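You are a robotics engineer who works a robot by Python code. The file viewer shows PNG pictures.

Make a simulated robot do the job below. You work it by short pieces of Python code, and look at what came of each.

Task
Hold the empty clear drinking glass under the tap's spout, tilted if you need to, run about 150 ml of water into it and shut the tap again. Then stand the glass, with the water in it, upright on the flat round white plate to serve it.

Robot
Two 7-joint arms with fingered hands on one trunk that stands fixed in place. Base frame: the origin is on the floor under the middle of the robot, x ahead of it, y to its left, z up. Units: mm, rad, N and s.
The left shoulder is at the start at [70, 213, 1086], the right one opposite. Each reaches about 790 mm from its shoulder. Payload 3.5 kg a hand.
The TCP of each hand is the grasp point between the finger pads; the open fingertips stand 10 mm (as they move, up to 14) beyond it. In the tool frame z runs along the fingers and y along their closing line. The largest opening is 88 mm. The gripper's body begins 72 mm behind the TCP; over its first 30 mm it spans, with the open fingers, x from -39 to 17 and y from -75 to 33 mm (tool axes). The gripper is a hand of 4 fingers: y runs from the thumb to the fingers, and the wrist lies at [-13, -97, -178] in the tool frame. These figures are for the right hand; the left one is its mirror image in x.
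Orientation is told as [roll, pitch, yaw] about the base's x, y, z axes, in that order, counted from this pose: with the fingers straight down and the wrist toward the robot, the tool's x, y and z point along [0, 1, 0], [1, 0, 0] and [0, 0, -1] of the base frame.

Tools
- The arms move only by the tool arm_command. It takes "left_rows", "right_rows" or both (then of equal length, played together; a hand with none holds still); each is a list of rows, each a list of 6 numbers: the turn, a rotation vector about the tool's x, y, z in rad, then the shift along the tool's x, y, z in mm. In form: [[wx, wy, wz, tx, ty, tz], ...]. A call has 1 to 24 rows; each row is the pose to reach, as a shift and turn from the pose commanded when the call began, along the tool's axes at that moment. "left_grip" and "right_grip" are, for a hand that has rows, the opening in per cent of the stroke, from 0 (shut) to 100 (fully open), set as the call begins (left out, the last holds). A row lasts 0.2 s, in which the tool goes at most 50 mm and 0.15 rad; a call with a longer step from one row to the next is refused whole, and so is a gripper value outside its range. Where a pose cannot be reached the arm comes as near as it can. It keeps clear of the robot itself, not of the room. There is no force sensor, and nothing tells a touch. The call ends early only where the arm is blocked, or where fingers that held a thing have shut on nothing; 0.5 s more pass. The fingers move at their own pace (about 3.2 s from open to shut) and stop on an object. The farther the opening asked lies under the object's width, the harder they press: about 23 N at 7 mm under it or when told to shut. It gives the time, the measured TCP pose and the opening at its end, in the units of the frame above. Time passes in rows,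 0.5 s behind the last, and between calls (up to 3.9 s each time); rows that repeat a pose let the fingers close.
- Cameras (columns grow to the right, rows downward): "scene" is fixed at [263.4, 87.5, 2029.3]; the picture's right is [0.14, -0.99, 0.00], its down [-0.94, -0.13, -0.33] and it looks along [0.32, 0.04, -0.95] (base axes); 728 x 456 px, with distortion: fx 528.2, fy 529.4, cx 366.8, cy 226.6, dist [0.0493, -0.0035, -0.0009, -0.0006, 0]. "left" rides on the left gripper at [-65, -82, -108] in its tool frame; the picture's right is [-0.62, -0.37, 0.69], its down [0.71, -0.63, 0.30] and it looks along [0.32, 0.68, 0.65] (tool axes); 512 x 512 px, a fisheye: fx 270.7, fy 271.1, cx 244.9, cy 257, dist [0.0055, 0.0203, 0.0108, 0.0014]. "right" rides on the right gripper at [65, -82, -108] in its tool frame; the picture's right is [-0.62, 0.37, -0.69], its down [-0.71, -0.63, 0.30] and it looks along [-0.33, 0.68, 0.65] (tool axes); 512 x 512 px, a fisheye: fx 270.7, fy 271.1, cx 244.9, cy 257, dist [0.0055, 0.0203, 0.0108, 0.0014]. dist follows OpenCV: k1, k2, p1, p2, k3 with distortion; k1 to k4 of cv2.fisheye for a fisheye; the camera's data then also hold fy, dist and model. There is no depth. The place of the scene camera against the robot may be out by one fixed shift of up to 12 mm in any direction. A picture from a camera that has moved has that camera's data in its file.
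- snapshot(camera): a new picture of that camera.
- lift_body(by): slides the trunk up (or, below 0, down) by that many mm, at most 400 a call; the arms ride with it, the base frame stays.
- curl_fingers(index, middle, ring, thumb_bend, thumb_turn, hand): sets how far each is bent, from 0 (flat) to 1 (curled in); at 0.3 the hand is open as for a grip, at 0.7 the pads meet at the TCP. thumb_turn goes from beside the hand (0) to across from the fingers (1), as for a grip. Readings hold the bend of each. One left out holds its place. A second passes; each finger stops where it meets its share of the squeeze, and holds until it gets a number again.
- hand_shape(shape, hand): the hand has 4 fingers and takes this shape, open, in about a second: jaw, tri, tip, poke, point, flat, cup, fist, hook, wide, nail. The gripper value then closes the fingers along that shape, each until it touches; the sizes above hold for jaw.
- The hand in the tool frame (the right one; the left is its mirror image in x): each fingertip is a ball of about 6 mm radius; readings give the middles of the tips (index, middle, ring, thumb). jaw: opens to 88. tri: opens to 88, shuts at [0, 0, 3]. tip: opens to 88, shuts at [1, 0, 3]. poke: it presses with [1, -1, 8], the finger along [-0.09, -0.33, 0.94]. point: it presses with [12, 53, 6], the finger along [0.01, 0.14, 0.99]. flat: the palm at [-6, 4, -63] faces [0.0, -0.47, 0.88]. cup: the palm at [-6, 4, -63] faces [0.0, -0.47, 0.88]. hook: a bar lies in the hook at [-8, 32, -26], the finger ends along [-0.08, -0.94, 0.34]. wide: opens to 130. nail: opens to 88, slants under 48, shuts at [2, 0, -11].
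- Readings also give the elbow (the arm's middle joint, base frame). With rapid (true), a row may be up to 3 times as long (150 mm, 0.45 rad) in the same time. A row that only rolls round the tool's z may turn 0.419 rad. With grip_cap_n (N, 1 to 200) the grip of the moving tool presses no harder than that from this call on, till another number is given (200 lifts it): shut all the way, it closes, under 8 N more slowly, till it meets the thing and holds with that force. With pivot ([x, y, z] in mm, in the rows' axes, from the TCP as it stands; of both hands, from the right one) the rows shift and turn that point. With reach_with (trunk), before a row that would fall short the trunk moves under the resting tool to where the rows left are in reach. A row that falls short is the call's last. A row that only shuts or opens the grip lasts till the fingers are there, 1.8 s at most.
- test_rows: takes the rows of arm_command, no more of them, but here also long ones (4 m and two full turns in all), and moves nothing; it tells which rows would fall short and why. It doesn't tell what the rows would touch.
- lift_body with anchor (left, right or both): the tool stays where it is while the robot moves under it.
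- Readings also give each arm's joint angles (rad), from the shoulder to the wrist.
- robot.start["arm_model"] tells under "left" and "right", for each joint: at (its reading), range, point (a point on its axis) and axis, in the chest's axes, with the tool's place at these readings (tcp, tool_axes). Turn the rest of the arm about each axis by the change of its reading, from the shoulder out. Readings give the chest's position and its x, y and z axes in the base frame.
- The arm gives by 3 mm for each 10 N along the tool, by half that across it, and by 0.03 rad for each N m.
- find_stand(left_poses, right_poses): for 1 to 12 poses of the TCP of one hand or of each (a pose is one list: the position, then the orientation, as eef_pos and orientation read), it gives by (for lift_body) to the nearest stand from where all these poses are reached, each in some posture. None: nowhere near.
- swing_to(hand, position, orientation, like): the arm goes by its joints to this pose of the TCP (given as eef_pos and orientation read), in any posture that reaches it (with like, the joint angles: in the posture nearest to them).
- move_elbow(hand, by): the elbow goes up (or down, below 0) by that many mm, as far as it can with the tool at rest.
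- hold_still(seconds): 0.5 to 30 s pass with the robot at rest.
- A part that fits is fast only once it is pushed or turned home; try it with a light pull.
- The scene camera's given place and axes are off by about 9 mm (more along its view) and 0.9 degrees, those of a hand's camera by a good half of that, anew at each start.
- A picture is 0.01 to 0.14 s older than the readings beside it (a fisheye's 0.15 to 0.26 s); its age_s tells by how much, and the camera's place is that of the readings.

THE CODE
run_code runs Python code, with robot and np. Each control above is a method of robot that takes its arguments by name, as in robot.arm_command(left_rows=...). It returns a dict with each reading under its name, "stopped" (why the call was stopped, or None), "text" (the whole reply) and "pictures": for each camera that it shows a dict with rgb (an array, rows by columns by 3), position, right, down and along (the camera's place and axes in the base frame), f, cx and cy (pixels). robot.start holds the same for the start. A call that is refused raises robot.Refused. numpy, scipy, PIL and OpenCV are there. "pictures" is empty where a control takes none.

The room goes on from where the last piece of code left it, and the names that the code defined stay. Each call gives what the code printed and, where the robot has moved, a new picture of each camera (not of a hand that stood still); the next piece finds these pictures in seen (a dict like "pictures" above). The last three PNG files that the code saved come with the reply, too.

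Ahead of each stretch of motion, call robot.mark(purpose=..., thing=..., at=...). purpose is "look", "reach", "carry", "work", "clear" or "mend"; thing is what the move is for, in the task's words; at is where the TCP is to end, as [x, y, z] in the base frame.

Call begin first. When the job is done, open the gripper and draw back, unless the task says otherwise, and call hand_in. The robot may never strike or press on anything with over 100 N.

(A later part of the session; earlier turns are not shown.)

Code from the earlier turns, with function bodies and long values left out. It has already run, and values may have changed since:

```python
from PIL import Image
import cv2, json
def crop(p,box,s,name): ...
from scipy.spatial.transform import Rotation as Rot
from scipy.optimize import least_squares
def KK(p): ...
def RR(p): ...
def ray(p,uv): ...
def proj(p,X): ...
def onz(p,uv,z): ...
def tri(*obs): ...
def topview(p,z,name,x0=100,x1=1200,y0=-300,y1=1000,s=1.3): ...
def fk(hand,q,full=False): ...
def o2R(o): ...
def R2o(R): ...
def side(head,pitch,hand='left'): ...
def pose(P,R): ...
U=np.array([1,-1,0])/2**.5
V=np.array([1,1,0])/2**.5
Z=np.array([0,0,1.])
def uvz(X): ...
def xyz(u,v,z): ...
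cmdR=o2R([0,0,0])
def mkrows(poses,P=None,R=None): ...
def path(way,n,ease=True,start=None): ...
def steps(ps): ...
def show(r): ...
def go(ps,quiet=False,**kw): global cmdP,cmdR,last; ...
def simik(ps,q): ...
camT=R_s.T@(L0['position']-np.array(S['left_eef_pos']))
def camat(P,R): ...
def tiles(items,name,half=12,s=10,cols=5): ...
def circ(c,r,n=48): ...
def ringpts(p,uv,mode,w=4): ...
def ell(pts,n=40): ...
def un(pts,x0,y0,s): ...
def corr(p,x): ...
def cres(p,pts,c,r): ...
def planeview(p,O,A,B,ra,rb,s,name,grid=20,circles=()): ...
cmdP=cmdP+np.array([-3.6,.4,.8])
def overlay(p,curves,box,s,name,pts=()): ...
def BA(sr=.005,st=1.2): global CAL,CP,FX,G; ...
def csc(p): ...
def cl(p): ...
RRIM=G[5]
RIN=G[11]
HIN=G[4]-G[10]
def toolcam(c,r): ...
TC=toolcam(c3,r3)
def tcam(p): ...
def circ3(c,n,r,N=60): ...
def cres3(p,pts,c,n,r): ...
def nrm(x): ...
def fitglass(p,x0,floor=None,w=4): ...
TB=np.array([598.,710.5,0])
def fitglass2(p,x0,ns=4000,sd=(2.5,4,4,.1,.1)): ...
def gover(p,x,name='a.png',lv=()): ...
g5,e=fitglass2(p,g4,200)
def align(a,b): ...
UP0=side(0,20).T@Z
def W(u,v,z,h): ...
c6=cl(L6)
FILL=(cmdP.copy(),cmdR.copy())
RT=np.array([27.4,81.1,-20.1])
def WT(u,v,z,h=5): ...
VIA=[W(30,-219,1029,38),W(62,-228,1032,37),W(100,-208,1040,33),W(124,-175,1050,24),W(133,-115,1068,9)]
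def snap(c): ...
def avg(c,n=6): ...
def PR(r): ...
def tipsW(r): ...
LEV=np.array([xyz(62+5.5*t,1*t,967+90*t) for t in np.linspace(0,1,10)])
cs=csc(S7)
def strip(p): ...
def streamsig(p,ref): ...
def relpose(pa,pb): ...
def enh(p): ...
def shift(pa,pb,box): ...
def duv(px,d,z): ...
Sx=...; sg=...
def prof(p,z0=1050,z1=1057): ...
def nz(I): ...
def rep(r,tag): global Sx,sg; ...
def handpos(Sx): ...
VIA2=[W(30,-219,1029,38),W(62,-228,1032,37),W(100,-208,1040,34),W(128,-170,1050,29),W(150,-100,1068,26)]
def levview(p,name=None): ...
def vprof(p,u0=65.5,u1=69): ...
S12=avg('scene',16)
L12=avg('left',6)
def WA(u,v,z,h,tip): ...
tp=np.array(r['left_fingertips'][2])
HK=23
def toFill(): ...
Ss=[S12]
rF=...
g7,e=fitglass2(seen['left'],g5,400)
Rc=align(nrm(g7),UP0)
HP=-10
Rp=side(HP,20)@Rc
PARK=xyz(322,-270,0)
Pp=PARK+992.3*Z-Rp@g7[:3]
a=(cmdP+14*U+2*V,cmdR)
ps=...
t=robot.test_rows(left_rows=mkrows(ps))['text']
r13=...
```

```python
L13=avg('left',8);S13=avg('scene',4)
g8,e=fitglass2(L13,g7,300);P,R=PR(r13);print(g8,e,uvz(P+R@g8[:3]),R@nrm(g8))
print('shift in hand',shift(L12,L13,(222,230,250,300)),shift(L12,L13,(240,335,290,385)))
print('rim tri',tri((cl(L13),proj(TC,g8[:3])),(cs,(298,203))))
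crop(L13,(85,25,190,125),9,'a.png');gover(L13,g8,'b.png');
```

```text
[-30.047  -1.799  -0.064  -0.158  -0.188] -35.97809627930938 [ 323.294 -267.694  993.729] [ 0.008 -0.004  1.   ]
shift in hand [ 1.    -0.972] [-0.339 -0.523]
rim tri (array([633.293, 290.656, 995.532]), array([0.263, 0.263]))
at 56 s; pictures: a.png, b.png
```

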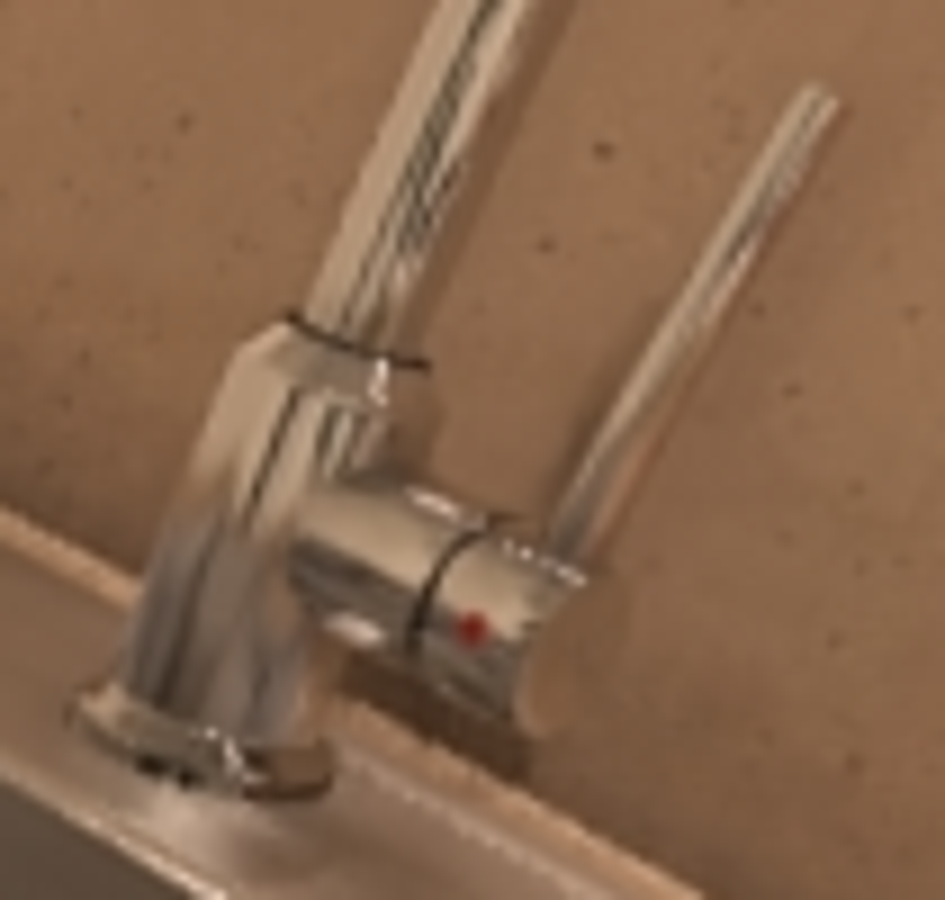

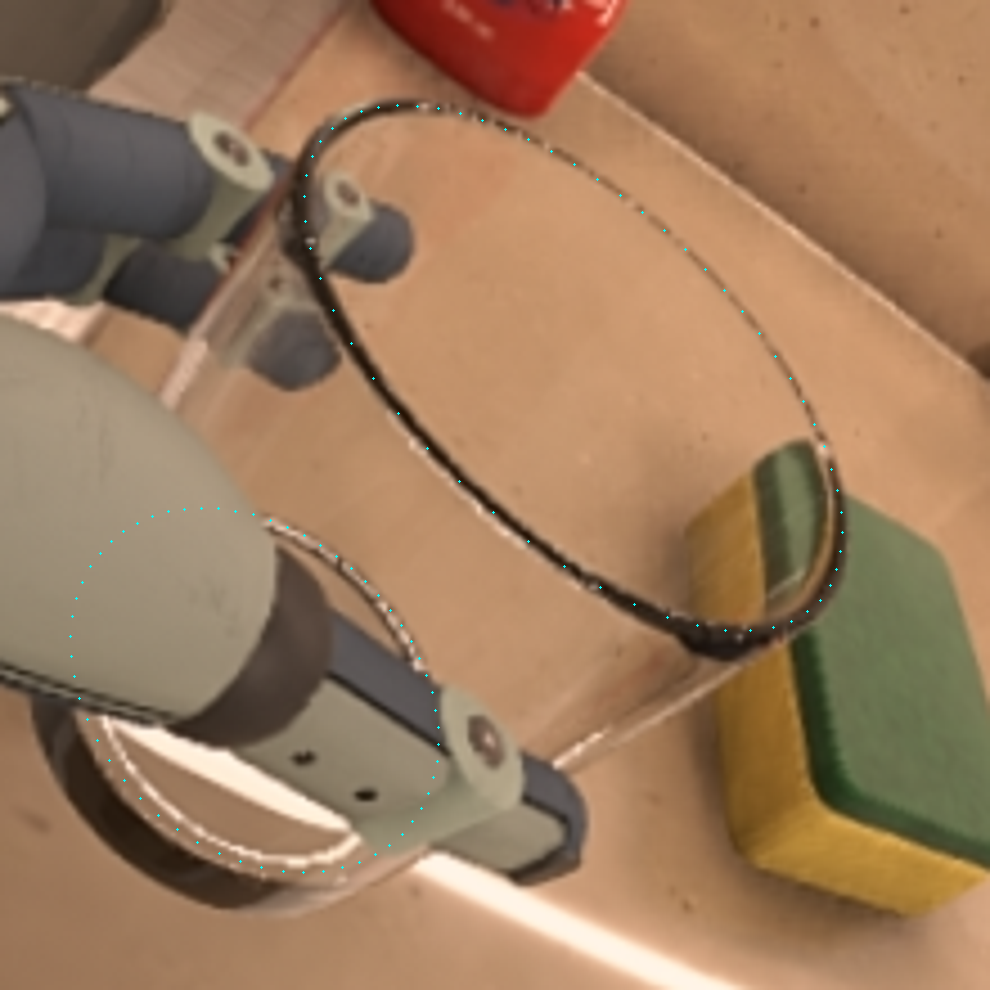

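```python
r=go([(cmdP-2*Z,cmdR),(cmdP-3.5*Z,cmdR)])
fp=np.array([np.cos(np.radians(HP)),np.sin(np.radians(HP)),0])
robot.mark(purpose='clear',thing='empty drinking glass',at=(cmdP-65*fp+25*Z).round().tolist())
r=robot.hand_shape(shape='wide',hand='left');show(r)
r14=go(path([(cmdP-35*fp+6*Z,cmdR),(cmdP-65*fp+25*Z,side(HP,12))],4))
```

```text
t 56.6 stop None P [630.6, 290.5, 961.4] err [1.897 0.439 3.274] rot err [-0.004 -0.003  0.005] gap 70.1 
 bend [0.34, 0.34, 0.0, 0.01, 1.0] tips [[-11.0, 45.0, 3.8], [10.8, 44.9, 4.8], [28.2, 84.4, -22.5], [8.4, -38.5, 2.4]] 
 q [2.238, -0.145, -0.012, 1.92, 0.747, 0.773, 2.403] elbow [318.1, 172.2, 1242.9] chest [3.4, -0.7, 1085.2]
t 57.5 stop None P [631.2, 290.7, 957.8] err [ 2.497  0.639 -0.326] rot err [-0.005  0.002  0.002] gap 106.6 
 bend [0.14, 0.18, 0.09, 0.0, 0.87] tips [[-5.0, 68.9, -11.0], [9.4, 68.2, -8.1], [24.0, 73.3, -15.5], [1.6, -68.8, -10.7]] 
 q [2.234, -0.143, -0.012, 1.918, 0.745, 0.773, 2.403] elbow [317.1, 170.7, 1242.3] chest [3.7, -0.6, 1085.1]
t 59.5 stop None P [566.5, 300.1, 984.1] err [ 1.809 -1.249  0.974] rot err [0.002 0.003 0.002] gap 129.3 
 bend [0.13, 0.15, 0.12, 0.0, 1.0] tips [[-4.7, 70.3, -11.6], [10.1, 71.0, -11.4], [22.9, 70.8, -14.7], [-0.1, -71.2, -12.9]] 
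 q [2.281, -0.14, 0.068, 2.182, 1.148, 0.888, 2.655] elbow [311.5, 170.2, 1250.7] chest [3.5, -0.7, 1085.5]
at 60 s; pictures: scene, left
```

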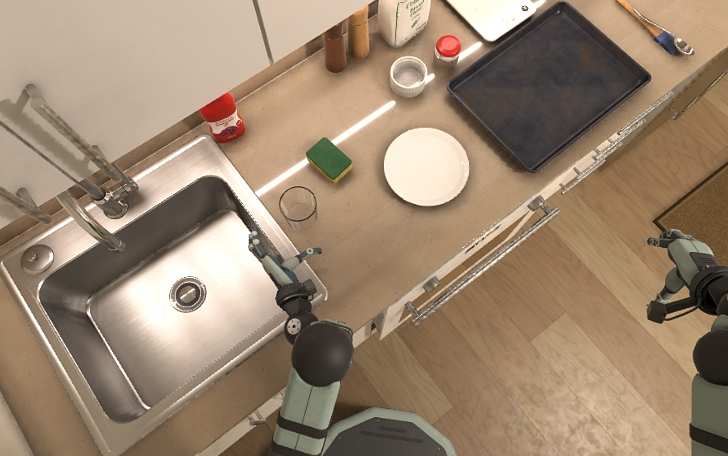

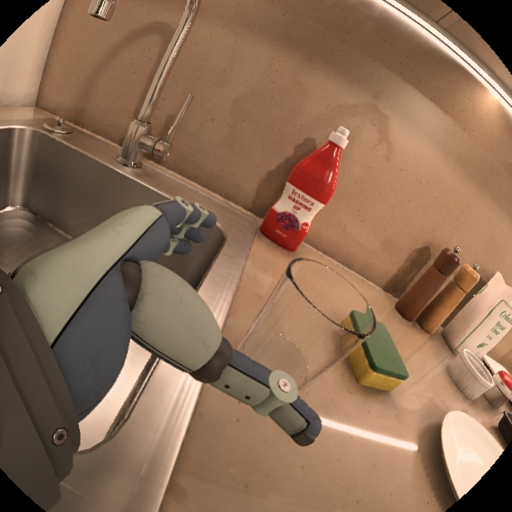

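```python
L14=avg('left',4);S14=avg('scene',4);c14=cl(L14)
def fitrim(cams,x0):
    x=np.array(x0,float)
    for w in (4,2.5):
        pts=[ringpts(c,proj(c,circ(x,RRIM)),'dark',w) for c in cams]
        x=least_squares(lambda x:np.concatenate([cres(c,p,x,RRIM) for c,p in zip(cams,pts)]),x,loss='soft_l1',f_scale=.5).x
    return x
GP=fitrim([c14,csc(S14)],tri((c14,(331,297)),(cs,(297.5,204)))[0]);print(GP,uvz(GP))
overlay(c14,[circ(GP,RRIM)],(220,240,400,420),4,'a.png')
HL=35
def WL(u,v,z=1044): return (xyz(u,v,z),side(HL,2))
robot.mark(purpose='reach',thing='tap lever',at=xyz(66,3,1044).round().tolist())
ps=path([(xyz(185,-270,1025),side(-3,8)),(xyz(95,-140,1043),side(22,3)),WL(59,-35)],14)
t=robot.test_rows(left_rows=mkrows(ps+[WL(66,3),WL(85,3),WL(66,20)]))['text'];print(steps(ps),t)
for (P,R),(q,pts,e) in list(zip(ps,simik(ps,r14['left_joint angles'])))[1::2]:
    print(uvz(P).round(),'cam',uvz(P+R@camT).round(),uvz(pts[3]).round(),uvz(pts[4]).round(),uvz(pts[5]).round(),uvz(pts[6]).round(),round(e,1))
if t.startswith('every'): r15=go(ps,left_grip=20)
```

```text
[633.83  292.238 991.976] [ 321.091 -270.421  991.976]
(np.float64(30.807084444004488), 0.09482850829460884) every row is in reach
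left fingertips at the last pose, as now bent (base frame): [[611.0, 729.0, 1050.0], [610.0, 730.0, 1035.0], [607.0, 727.0, 1022.0], [691.0, 613.0, 1045.0]]
[ 234. -302. 1002.] cam [ 208. -426. 1084.] [ 163. -579. 1266.] [ 192. -538. 1048.] [ 151. -485. 1022.] [ 165. -433. 1014.] 0.0
[ 188. -273. 1024.] cam [ 170. -401. 1102.] [ 134. -566. 1282.] [ 165. -511. 1067.] [ 119. -464. 1037.] [ 130. -410. 1031.] 0.0
[ 151. -229. 1034.] cam [ 149. -361. 1108.] [ 117. -548. 1280.] [ 155. -473. 1073.] [ 109. -428. 1040.] [ 112. -373. 1035.] 0.0
[ 117. -178. 1041.] cam [ 138. -310. 1111.] [ 110. -528. 1265.] [ 159. -427. 1072.] [ 112. -381. 1040.] [ 105. -327. 1037.] 0.0
[  88. -127. 1043.] cam [ 129. -255. 1112.] [ 104. -506. 1242.] [ 160. -376. 1069.] [ 115. -328. 1039.] [ 100. -275. 1037.] 0.0
[  68.  -71. 1044.] cam [ 124. -194. 1111.] [ 102. -482. 1203.] [ 163. -319. 1063.] [ 119. -267. 1038.] [  98. -216. 1036.] 0.0
[  59.  -35. 1044.] cam [ 123. -154. 1111.] [ 102. -467. 1167.] [ 165. -284. 1056.] [ 124. -227. 1038.] [  98. -178. 1036.] 0.0
t 63.5 stop None P [618.0, 645.0, 1044.1] err [3.029 0.968 0.1  ] rot err [0.001 0.004 0.001] gap 27.3 
 bend [0.59, 0.58, 0.58, 0.57, 1.0] tips [[-5.1, 17.5, 2.6], [9.2, 18.9, 2.9], [23.6, 19.9, -0.4], [0.3, -19.7, 2.6]] 
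 q [1.969, 0.316, -0.239, 1.012, 0.922, 0.298, 2.11] elbow [338.0, 310.4, 1167.7] chest [3.4, 0.3, 1084.8]
at 64 s; pictures: scene, left, a.png
```

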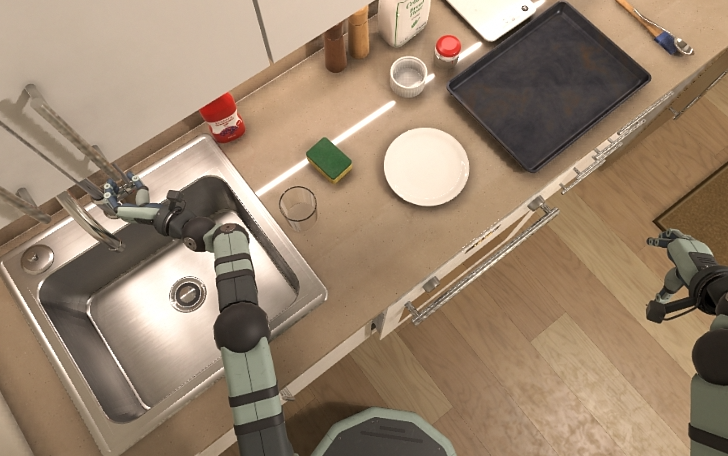

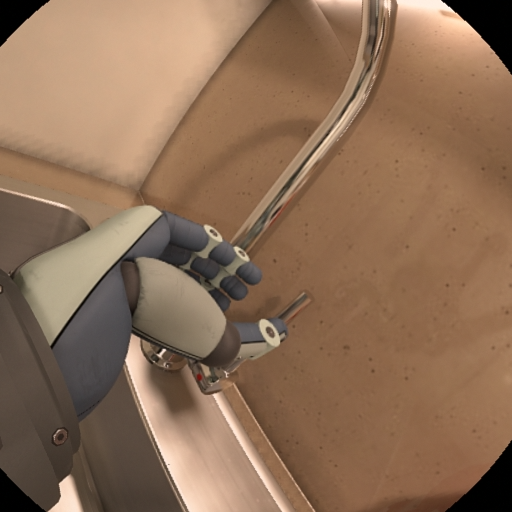

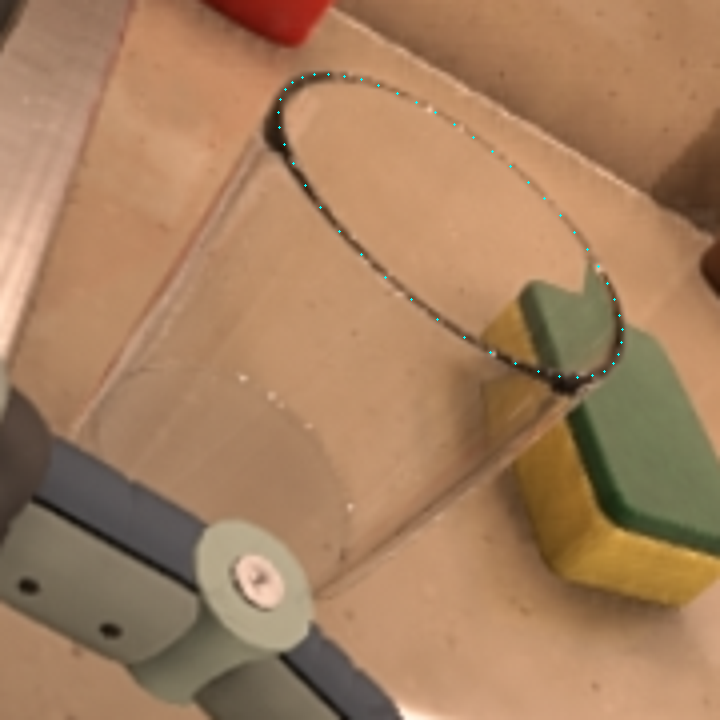

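```python
cmdP=cmdP+np.array([2.,.3,0])
L15=avg('left',4);S15=avg('scene',6);c15=cl(L15);P,R=PR(r15)
lt=tri((CP['L1'],(70.5,79)),(CP['sc'],(112.5,162.5)),(c6,(442.5,317)),(c15,(307.5,295)),(c14,(191,95)),(cl(L13),(176,35)));print('lever top',uvz(lt[0]),lt[1],R.T@(lt[0]-P))
overlay(c15,[LEV],(170,210,340,410),5,'a.png',pts=tipsW(r15))
planeview(csc(S15),TB+1052*Z,U,V,(-30,150),(-150,30),5,'b.png',circles=[(0,0,11),(67,2,4)]);
```

```text
lever top [  67.662    0.716 1057.241] [0.695 0.771 1.039 1.189 0.628 0.21 ] [-14.438  -1.348  33.107]
at 64 s; pictures: a.png, b.png
```

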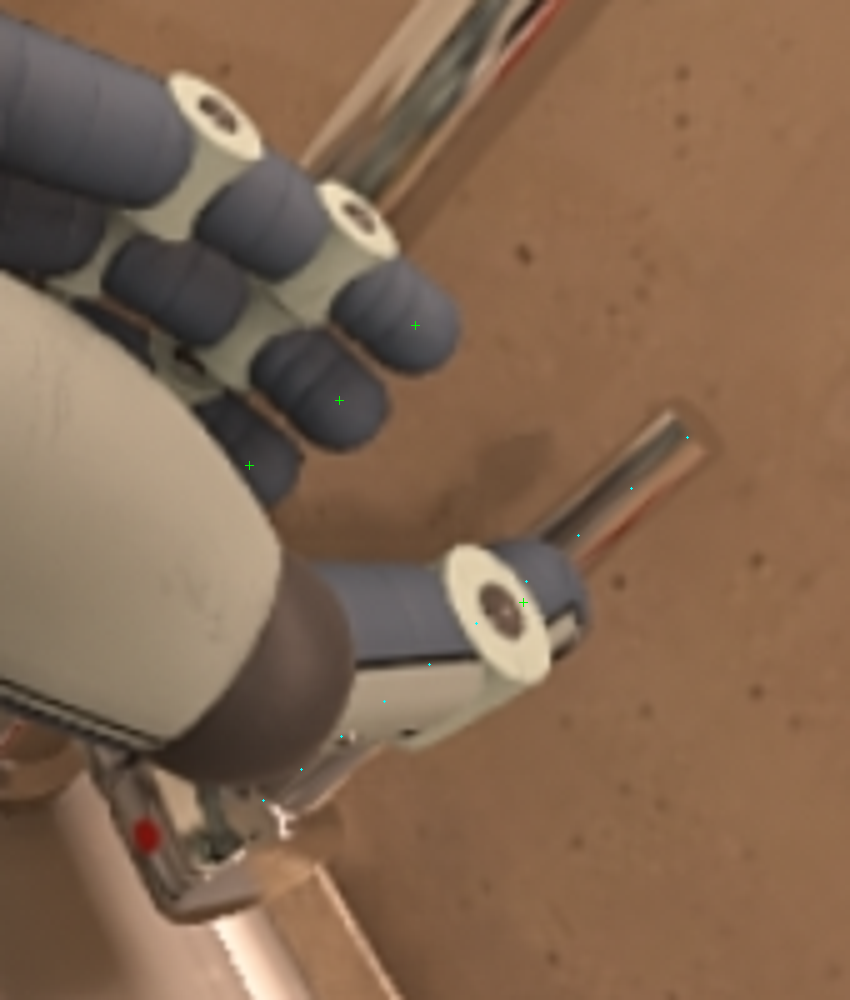

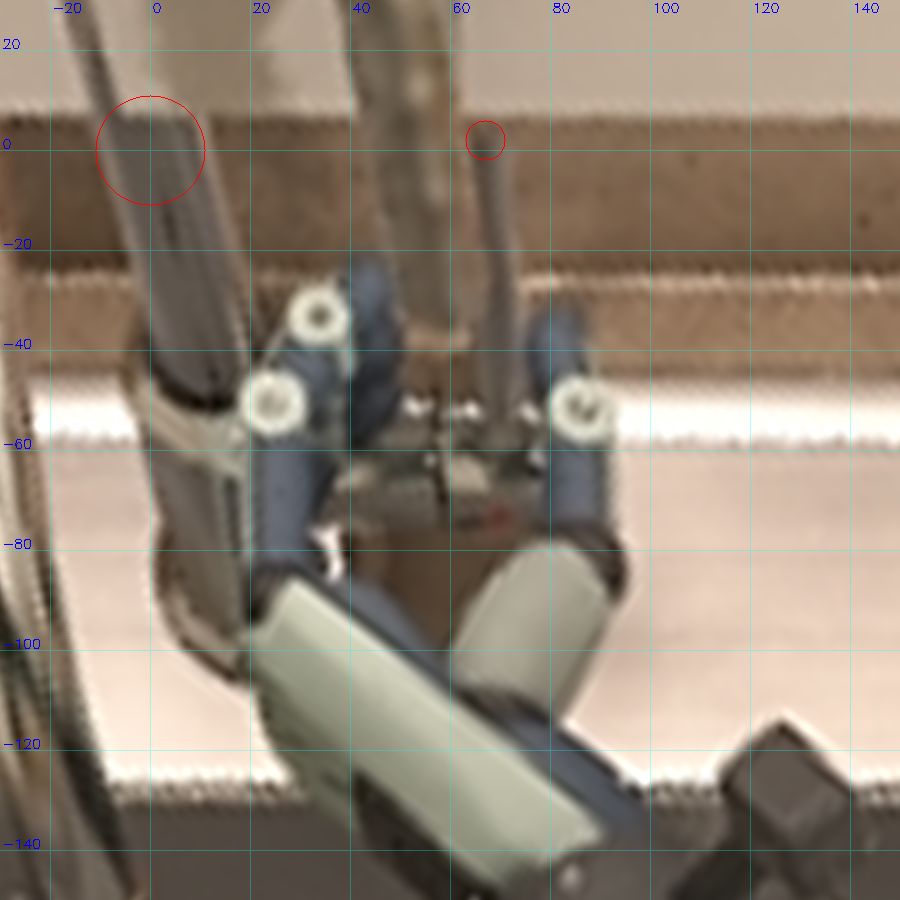

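```python
r=go(path([WL(66.5,1.5)],4))
r16=go([WL(66.5,1.5)],left_grip=0)
L16=avg('left',4);S16=avg('scene',6);print(streamsig(S16,S15))
overlay(cl(L16),[LEV],(130,200,320,420),4.5,'a.png',pts=tipsW(r16))
planeview(csc(S16),TB+1052*Z,U,V,(-30,150),(-150,30),5,'b.png',circles=[(0,0,11),(67,2,4)]);
```

```text
t 65.4 stop None P [646.4, 665.7, 1044.8] err [0.317 1.162 0.8  ] rot err [ 0.001  0.004 -0.001] gap 27.3 
 bend [0.59, 0.58, 0.58, 0.57, 1.0] tips [[-5.1, 17.5, 2.6], [9.2, 18.9, 2.9], [23.6, 19.9, -0.4], [0.3, -19.7, 2.6]] 
 q [1.796, 0.354, -0.246, 0.656, 0.848, 0.141, 1.99] elbow [344.9, 321.6, 1119.0] chest [3.5, 0.4, 1084.8]
t 67.1 stop None P [646.3, 667.3, 1043.2] err [ 0.217  2.762 -0.8  ] rot err [-0.001  0.005  0.003] gap 7.9 
 bend [0.69, 0.68, 0.67, 0.65, 1.0] tips [[-4.7, 8.0, 2.9], [8.5, 9.2, 3.1], [23.1, 10.1, -0.5], [-0.5, -9.9, 2.5]] 
 q [1.789, 0.354, -0.25, 0.646, 0.846, 0.138, 1.984] elbow [343.4, 321.5, 1118.1] chest [2.9, 0.9, 1086.1]
[0.003 0.002]
at 67 s; pictures: scene, left, a.png, b.png
```

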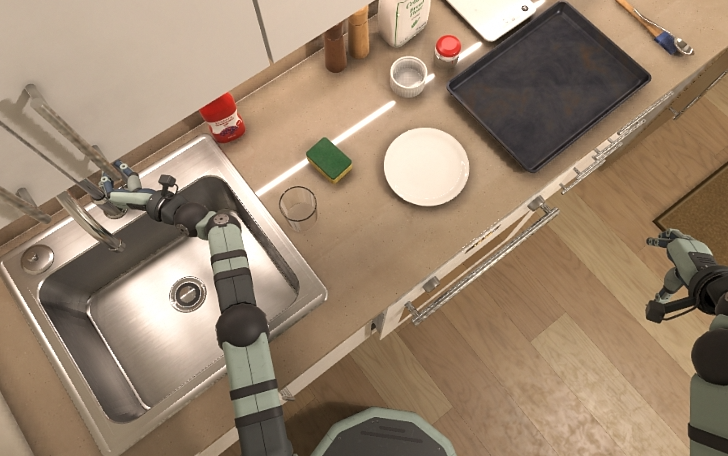

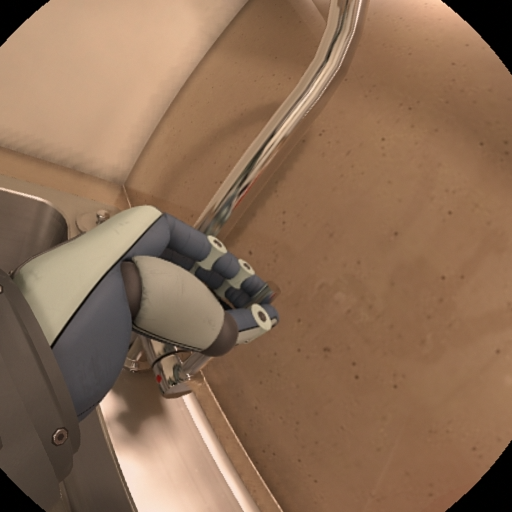

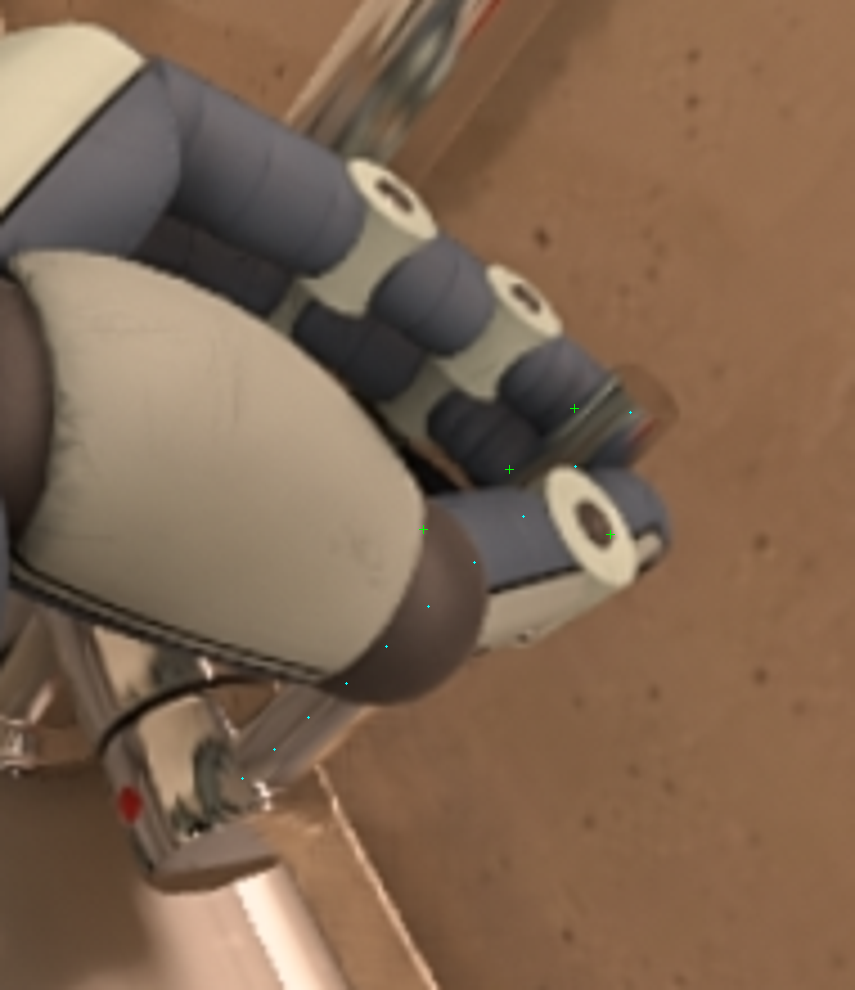

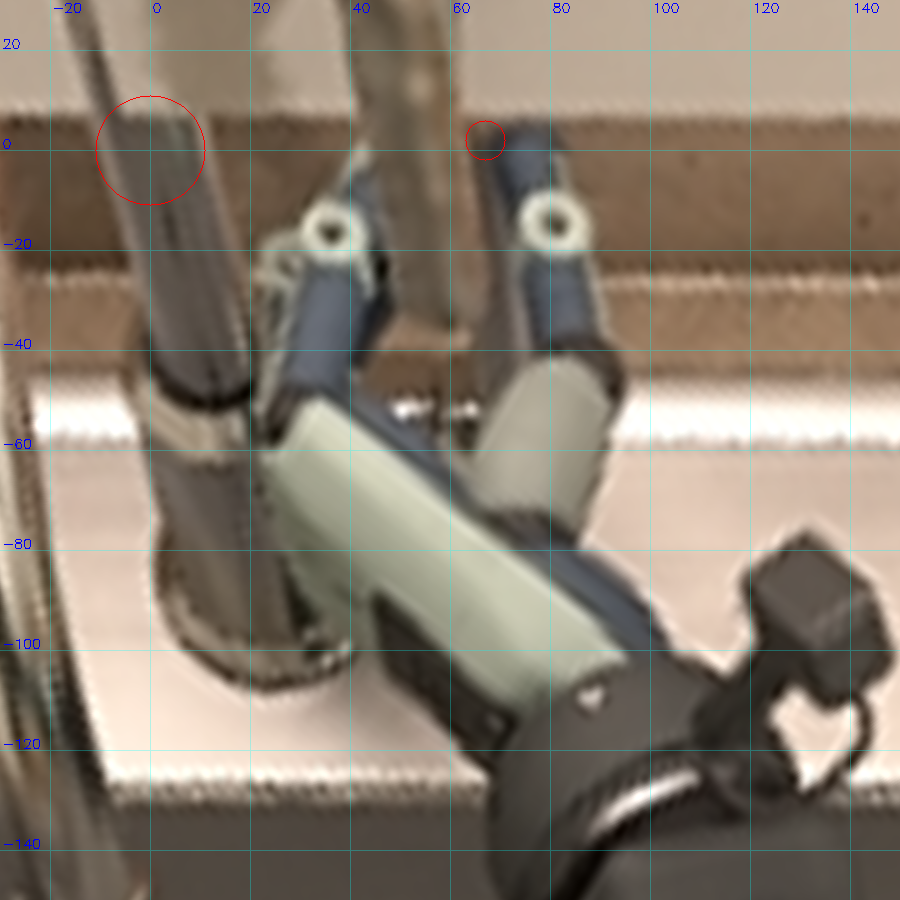

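```python
REF=S16
PG=15;Rq=side(HP,PG);PGR=np.array([GP[0],GP[1],955.])-3*fp-1*Rq[:,1]
def WG(u,v,z,h,p=PG): return (xyz(u,v,z),side(h,p))
FILL=WG(3,-197,1022,38,PG-3)
def fetch_paths():
    u,v,z=uvz(cmdP);st=(cmdP,cmdR)
    p1=[st,st]+path([WL(u-7,v-45),WG(95,-130,1043,26,4),WG(175,-255,1015,4,10),WG(240,-312,968,HP),(PGR-45*fp,Rq),(PGR,Rq)],17)
    p2=path([(PGR+28*Z-14*fp,Rq),WG(190,-290,1018,2),WG(50,-255,1022,28,PG-3),WG(20,-222,1022,35,PG-3),FILL],13,start=p1[-1])
    return p1,p2
def fetch():
    global rF,rG
    p1,p2=fetch_paths()
    robot.mark(purpose='reach',thing='empty clear drinking glass',at=PGR.round().tolist())
    r=go(p1,left_grip=85)
    if r['stopped']: return
    rG=go([p1[-1]],left_grip=0)
    if rG['stopped'] or not 62<rG['left_finger_gap']<88: return
    robot.mark(purpose='carry',thing='empty clear drinking glass, to under the spout',at=FILL[0].round().tolist())
    rF=go(p2)
p1,p2=fetch_paths();print(steps(p1+p2),robot.test_rows(left_rows=mkrows(p1[2::2]+p2))['text'].split('left fingertips')[0])
def levpos(r):
    t=tipsW(r);return uvz((t[0]*.35+t[1]*.15+t[3]*.5))
lp0=levpos(r16);print(lp0)
def rep2(r,tag):
    global Sx,sg
    P,R=PR(r);Sx=snap('scene');sg=streamsig(Sx,REF)
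    print(tag,r['clock'],'lag',(uvz(P)-uvz(cmdP)).round(1),'lever',levpos(r).round(1),'roterr',Rot.from_matrix(cmdR.T@R).as_rotvec(),'gap',r['left_finger_gap'],r['left_fingertips'],'sig',sg)
    return sg[0]>.02
Ss=[S16];flow=False
for uu in (69.5,72,74.5):
    r=go([WL(uu,1.5)],quiet=True);f_=rep2(r,uu);Ss.append(Sx)
    if f_: flow=True;fetch();break
    if abs(uvz(PR(r)[0])[0]-uu)>5 or levpos(r)[0]>70: break
Image.fromarray(np.hstack([levview(s_) for s_ in Ss])).save('a.png')
```

```text
(np.float64(37.31967008761566), 0.10962437878158597) every row is in reach

[  65.935    6.185 1043.709]
69.5 67.6 lag [-4.5  1.8 -1. ] lever [  65.6    5.2 1043.5] roterr [-0.002  0.007  0.003] gap 7.4 [[-4.7, 8.0, 2.9], [7.5, 9.7, 2.6], [23.1, 10.1, -0.5], [-0.1, -9.1, 1.1]] sig [0.004 0.001]
72 68.2 lag [-6.5  2.4 -1.7] lever [  66.1    5.7 1042.5] roterr [-0.006  0.008  0.004] gap 7.4 [[-4.7, 8.0, 2.9], [9.4, 10.0, 2.3], [22.6, 10.6, 0.2], [-0.1, -9.1, 1.1]] sig [0.003 0.001]
at 68 s; pictures: scene, a.png
```

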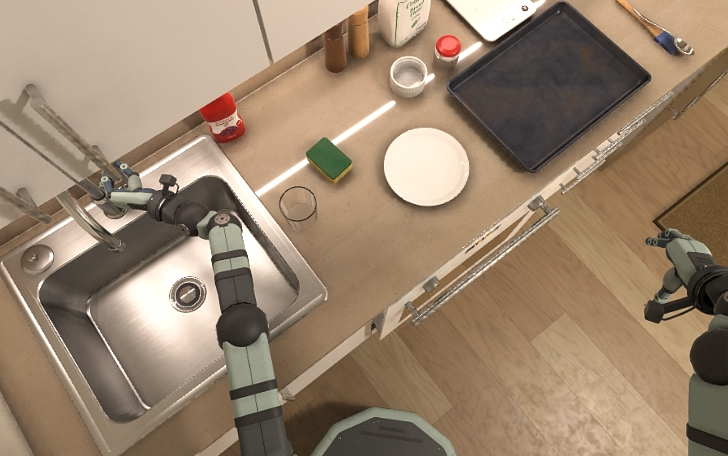

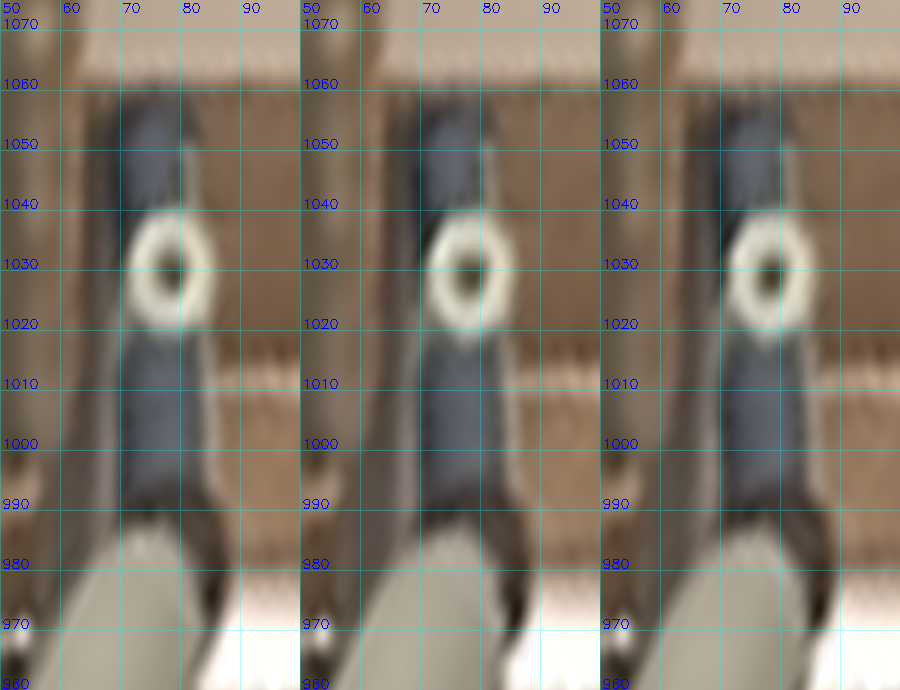

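```python
Ss=[S16]
for uu,vv in ((74.5,0),(77,-2),(79,-4)):
    r=go([WL(uu,vv)],quiet=True);f_=rep2(r,(uu,vv));Ss.append(Sx);print(r['chest position'])
    if f_: flow=True;fetch();break
    if np.linalg.norm((levpos(r)-lp0)[:2])>3: break
Image.fromarray(np.hstack([levview(s_) for s_ in Ss])).save('a.png')
```

```text
(74.5, 0) 68.7 lag [-8.8  3.7 -1.7] lever [  66.1    5.4 1042.2] roterr [-0.009  0.008  0.007] gap 7.4 [[-3.9, 8.4, 2.4], [9.4, 10.0, 2.3], [22.6, 10.6, 0.2], [-0.1, -9.1, 1.1]] sig [0.006 0.002]
[2.0, 3.2, 1085.9]
(77, -2) 69.2 lag [-9.6  3.1 -0.6] lever [  67.1    3.  1043.5] roterr [-0.012  0.004  0.007] gap 7.3 [[-3.9, 8.4, 2.4], [8.9, 10.4, 3.3], [24.1, 12.0, 0.1], [-0.3, -7.8, 1.1]] sig [0.013 0.012]
[1.5, 4.3, 1085.7]
at 69 s; pictures: scene, a.png
```

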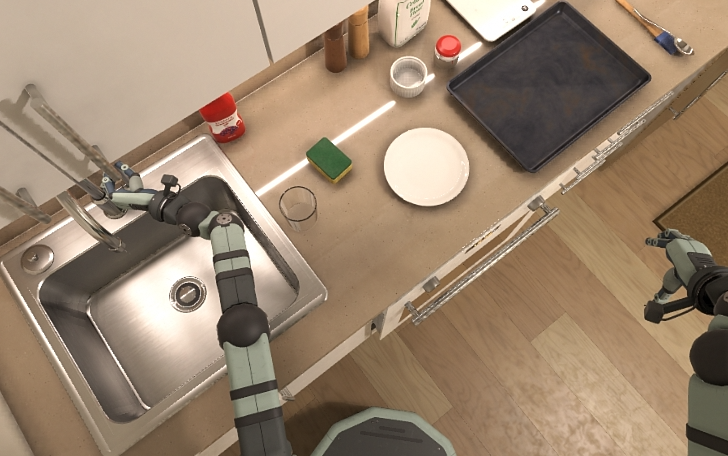

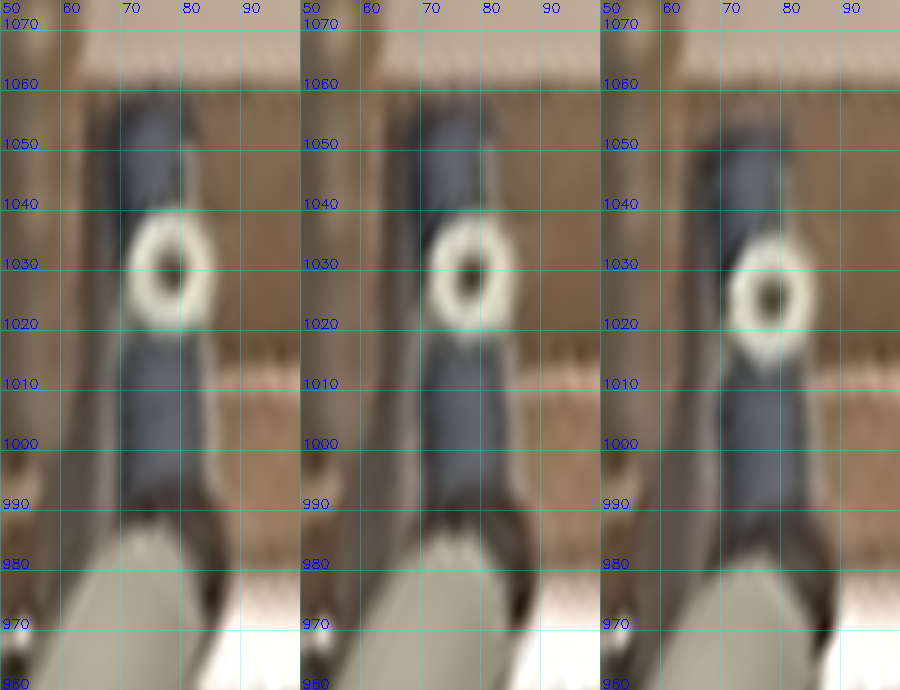

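```python
def dview(p,ref,k=8):
    A=nz(np.array(p['rgb'],float));B=nz(np.array(ref['rgb'],float));d=(A-B).mean(2)[225:325,100:220]
    return cv2.resize(np.clip(128+k*d,0,255).astype(np.uint8),None,fx=5,fy=5,interpolation=cv2.INTER_CUBIC)
print(streamsig(seen['scene'],REF))
Image.fromarray(np.hstack([dview(Sx,REF),dview(seen['scene'],REF)])).save('a.png')
crop(seen['scene'],(85,150,225,320),6,'b.png')
```

```text
[0.028 0.002]
at 69 s; pictures: a.png, b.png
```

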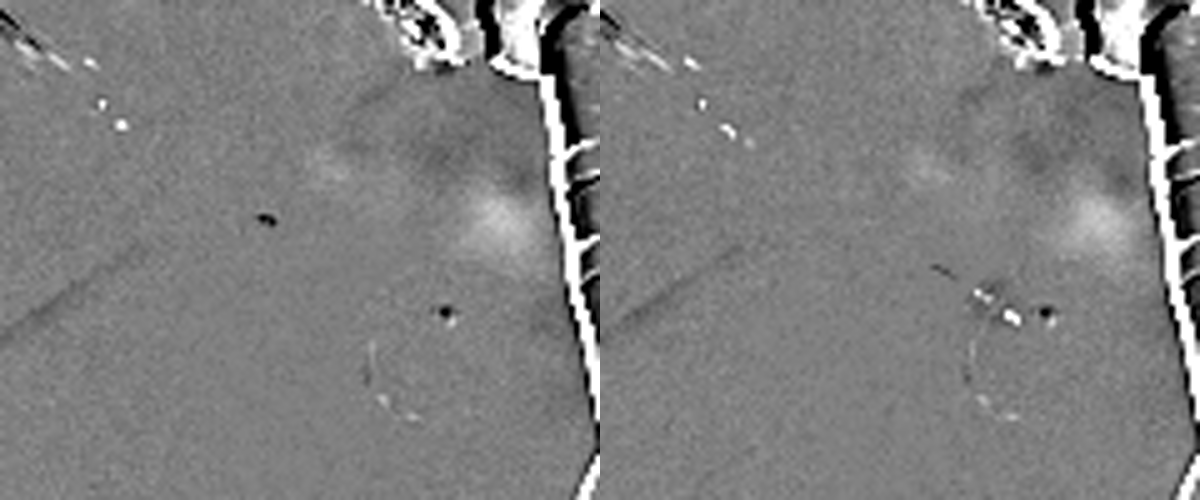

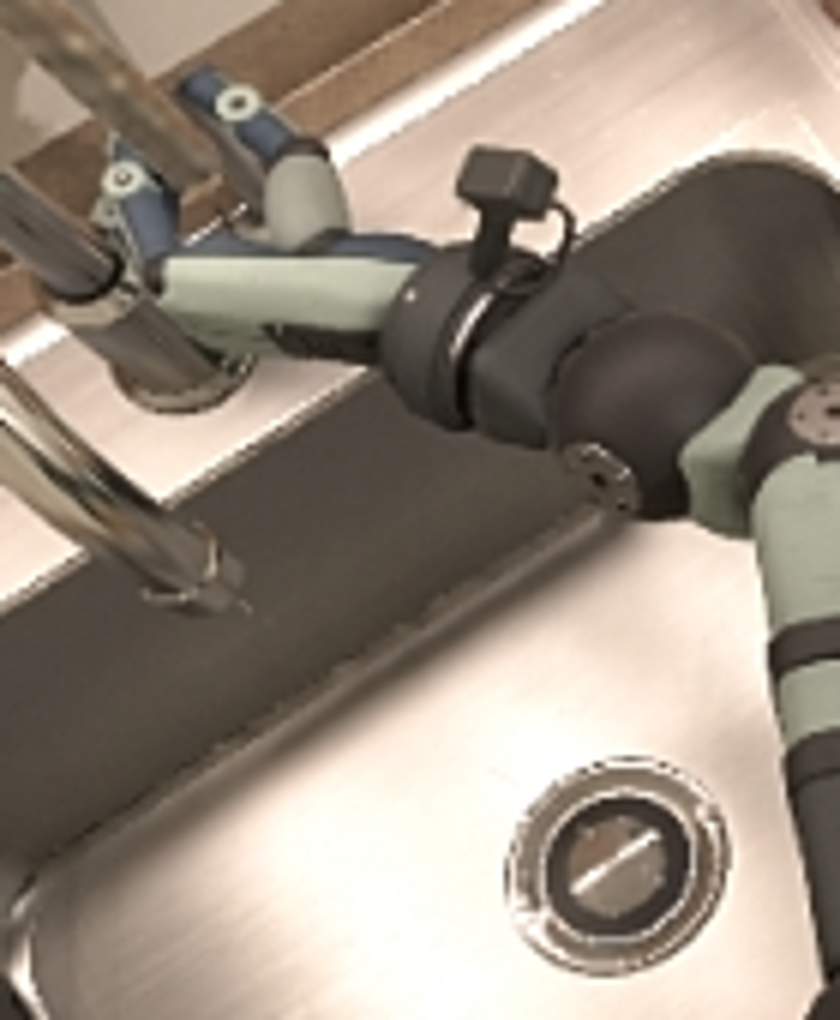

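```python
robot.mark(purpose='work',thing='tap lever, open to a thin stream',at=WL(66.5,-5)[0].round().tolist())
r=go([WL(71,-3.5),WL(66.5,-5)],quiet=True);rep2(r,'open');rOpen=r;SOpen=Sx
gs=np.abs(nz(np.array(Sx['rgb'],float))[183:225,276:320]-nz(np.array(S16['rgb'],float))[183:225,276:320]).mean();print('glass region change',gs)
if gs<3.5:
    fetch()
    LF=snap('left')
    crop(LF,(150,120,430,410),3.6,'b.png')
Image.fromarray(np.hstack([np.dstack([dview(SOpen,REF)]*3),levview(SOpen)[:500]])).save('a.png')
```

```text
open 70.5 lag [-0.8  2.7 -0.7] lever [  66.2   -0.3 1042.5] roterr [-0.002  0.006  0.007] gap 7.3 [[-2.5, 8.5, 3.3], [10.1, 9.9, 3.1], [25.0, 10.7, 0.0], [0.1, -9.3, 1.0]] sig [0.298 0.072]
glass region change 0.7834008050256566
t 77.5 stop None P [630.0, 292.7, 956.9] err [-0.702  0.926  1.9  ] rot err [-0.002 -0.003 -0.003] gap 111.1 
 bend [0.23, 0.22, 0.21, 0.0, 1.0] tips [[-5.3, 60.3, -4.8], [8.7, 60.6, -4.1], [23.4, 61.9, -7.3], [-1.0, -60.2, -6.2]] 
 q [2.206, -0.082, 0.079, 1.895, 0.913, 0.791, 2.279] elbow [324.2, 187.3, 1238.9] chest [4.0, -0.2, 1085.2]
t 80.6 stop None P [630.4, 292.8, 956.5] err [-0.302  1.026  1.5  ] rot err [-0.002 -0.004  0.001] gap 75.0 
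 bend [0.34, 0.4, 0.42, 0.36, 0.98] tips [[-6.3, 43.3, 4.2], [9.2, 38.6, 2.9], [23.3, 37.3, -0.4], [0.2, -42.3, 2.6]] 
 q [2.201, -0.084, 0.079, 1.892, 0.918, 0.791, 2.283] elbow [323.0, 184.2, 1233.2] chest [4.0, -0.1, 1085.2]
t 84.5 stop None P [459.8, 569.6, 1022.2] err [-1.021  0.521  0.2  ] rot err [-0.001  0.006 -0.001] gap 75.3 
 bend [0.35, 0.4, 0.42, 0.36, 0.99] tips [[-3.6, 42.3, 3.9], [9.1, 38.4, 3.7], [23.3, 37.3, -0.4], [1.0, -41.9, 2.7]] 
 q [2.36, 0.161, -0.286, 1.991, 1.1, 0.419, 2.529] elbow [293.5, 269.7, 1273.6] chest [3.6, -0.0, 1084.7]
at 85 s; pictures: scene, left, b.png, a.png
```

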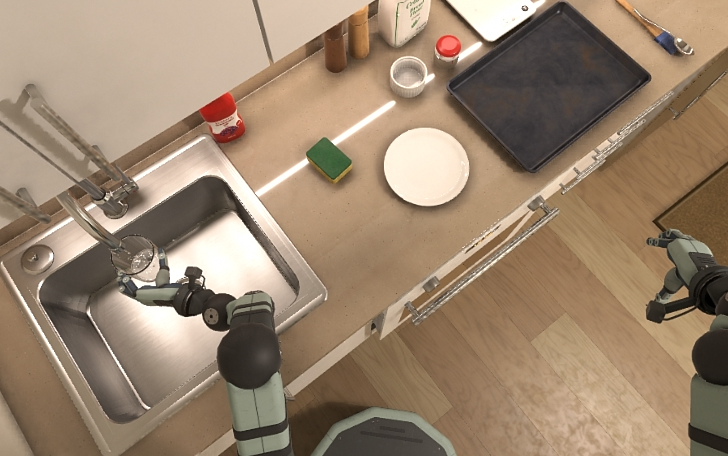

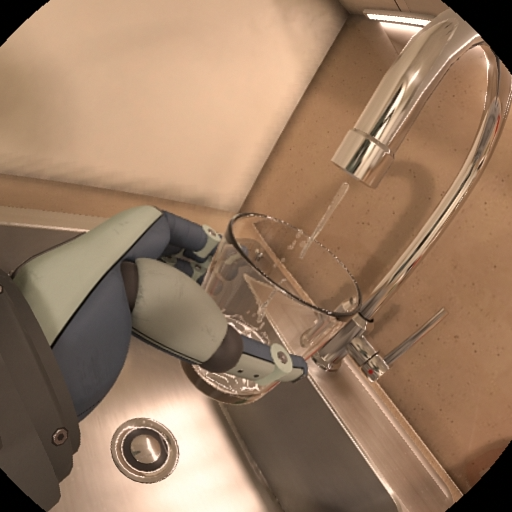

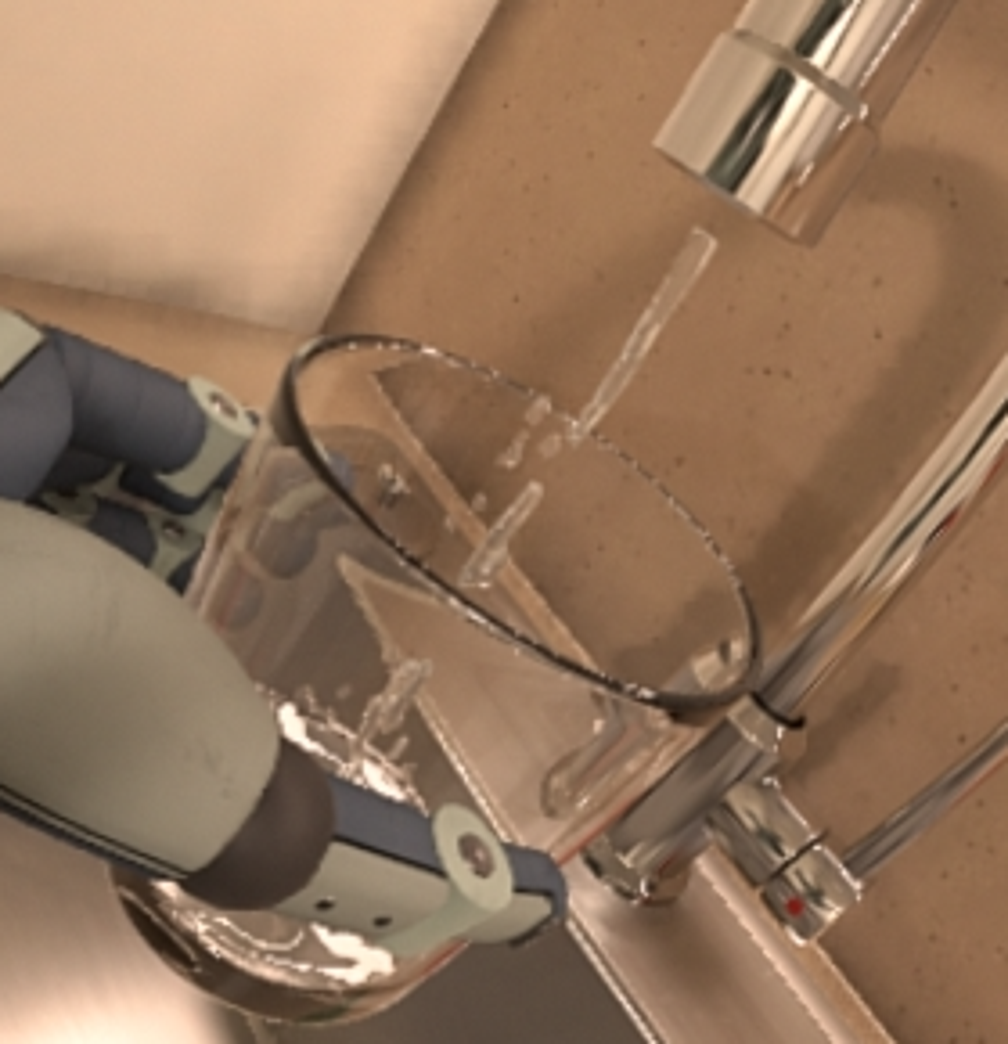

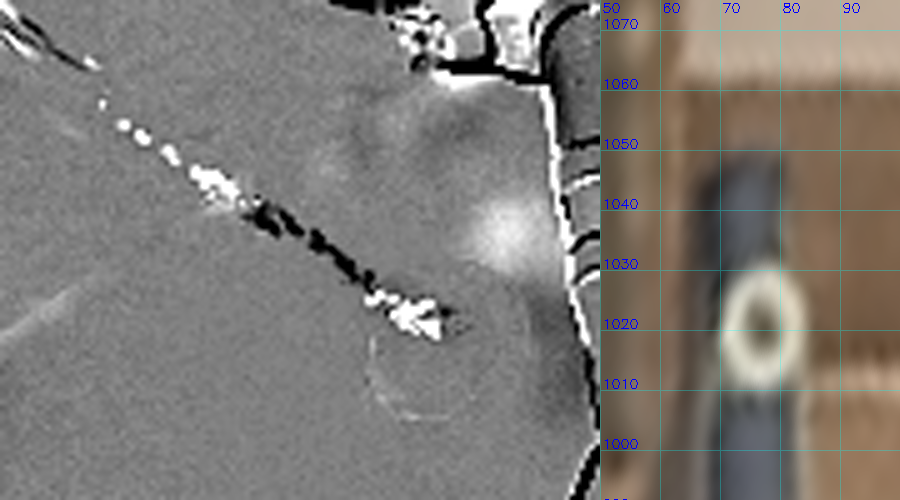

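```python
gF,e=fitglass2(LF,np.array([-35,-3,-6,-.03,-.25]),1200);P,R=PR(rF);print(gF,e,R@nrm(gF))
RTOP=RRIM-1.0;KS=(RTOP-RIN)/HIN
def vol(h): return np.pi*(RIN**2*h+RIN*KS*h*h+KS**2*h**3/3)/1000
def hof(v): hs=np.linspace(0,HIN,500);return np.interp(v,vol(hs),hs)
def level(g,R,v,N=50):
    n=nrm(g);up=R.T@Z;h=hof(v);c=g[:3]-(HIN-h)*n;X=circ3(c,n,RIN+KS*h,N);dh=-((X-c)@up)/(n@up)
    return X+dh[:,None]*n+(X-c)/(RIN+KS*h)*(KS*dh)[:,None]
def lvview(p,g,R,vs,s=4.5,box=(175,200,375,415)):
    im=overlay(tcam(p),[circ3(g[:3],nrm(g),RRIM,40)],box,s,None)
    for v,col in zip(vs,[(255,0,0),(0,255,0),(0,0,255),(255,255,0)]):
        uv=(proj(TC,level(g,R,v))+.5-box[:2])*s
        for a in uv: cv2.circle(im,(int(a[0]),int(a[1])),1,col,-1)
        k=uv[:,0].argmax();cv2.putText(im,str(v),(int(uv[k,0])+25,int(uv[k,1])+25),0,.5,col,1)
    return im
print([round(hof(v),1) for v in (50,100,150,200)],vol(HIN))
r=robot.hold_still(seconds=7);show(r);p=snap('left');FL=[(r['clock'],p,r)]
Image.fromarray(lvview(p,gF,R,(0,50,100,150))).save('a.png')
```

```text
[-35.412  -1.979  -0.396  -0.007  -0.23 ] -26.827282101140135 [-0.004 -0.01   1.   ]
[np.float64(15.1), np.float64(29.3), np.float64(42.7), np.float64(55.3)] 310.93810530239665
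t 95.9 stop None P [459.8, 569.7, 1022.1] err [-1.021  0.621  0.1  ] rot err [-0.001  0.006 -0.001] gap 75.5 
 bend [0.35, 0.39, 0.41, 0.36, 0.99] tips [[-4.7, 41.8, 4.2], [10.2, 40.1, 4.1], [22.7, 37.6, 0.3], [0.1, -40.5, 2.8]] 
 q [2.36, 0.161, -0.286, 1.991, 1.1, 0.419, 2.529] elbow [293.5, 269.7, 1273.6] chest [3.6, 0.1, 1084.7]
at 96 s; pictures: scene, a.png
```

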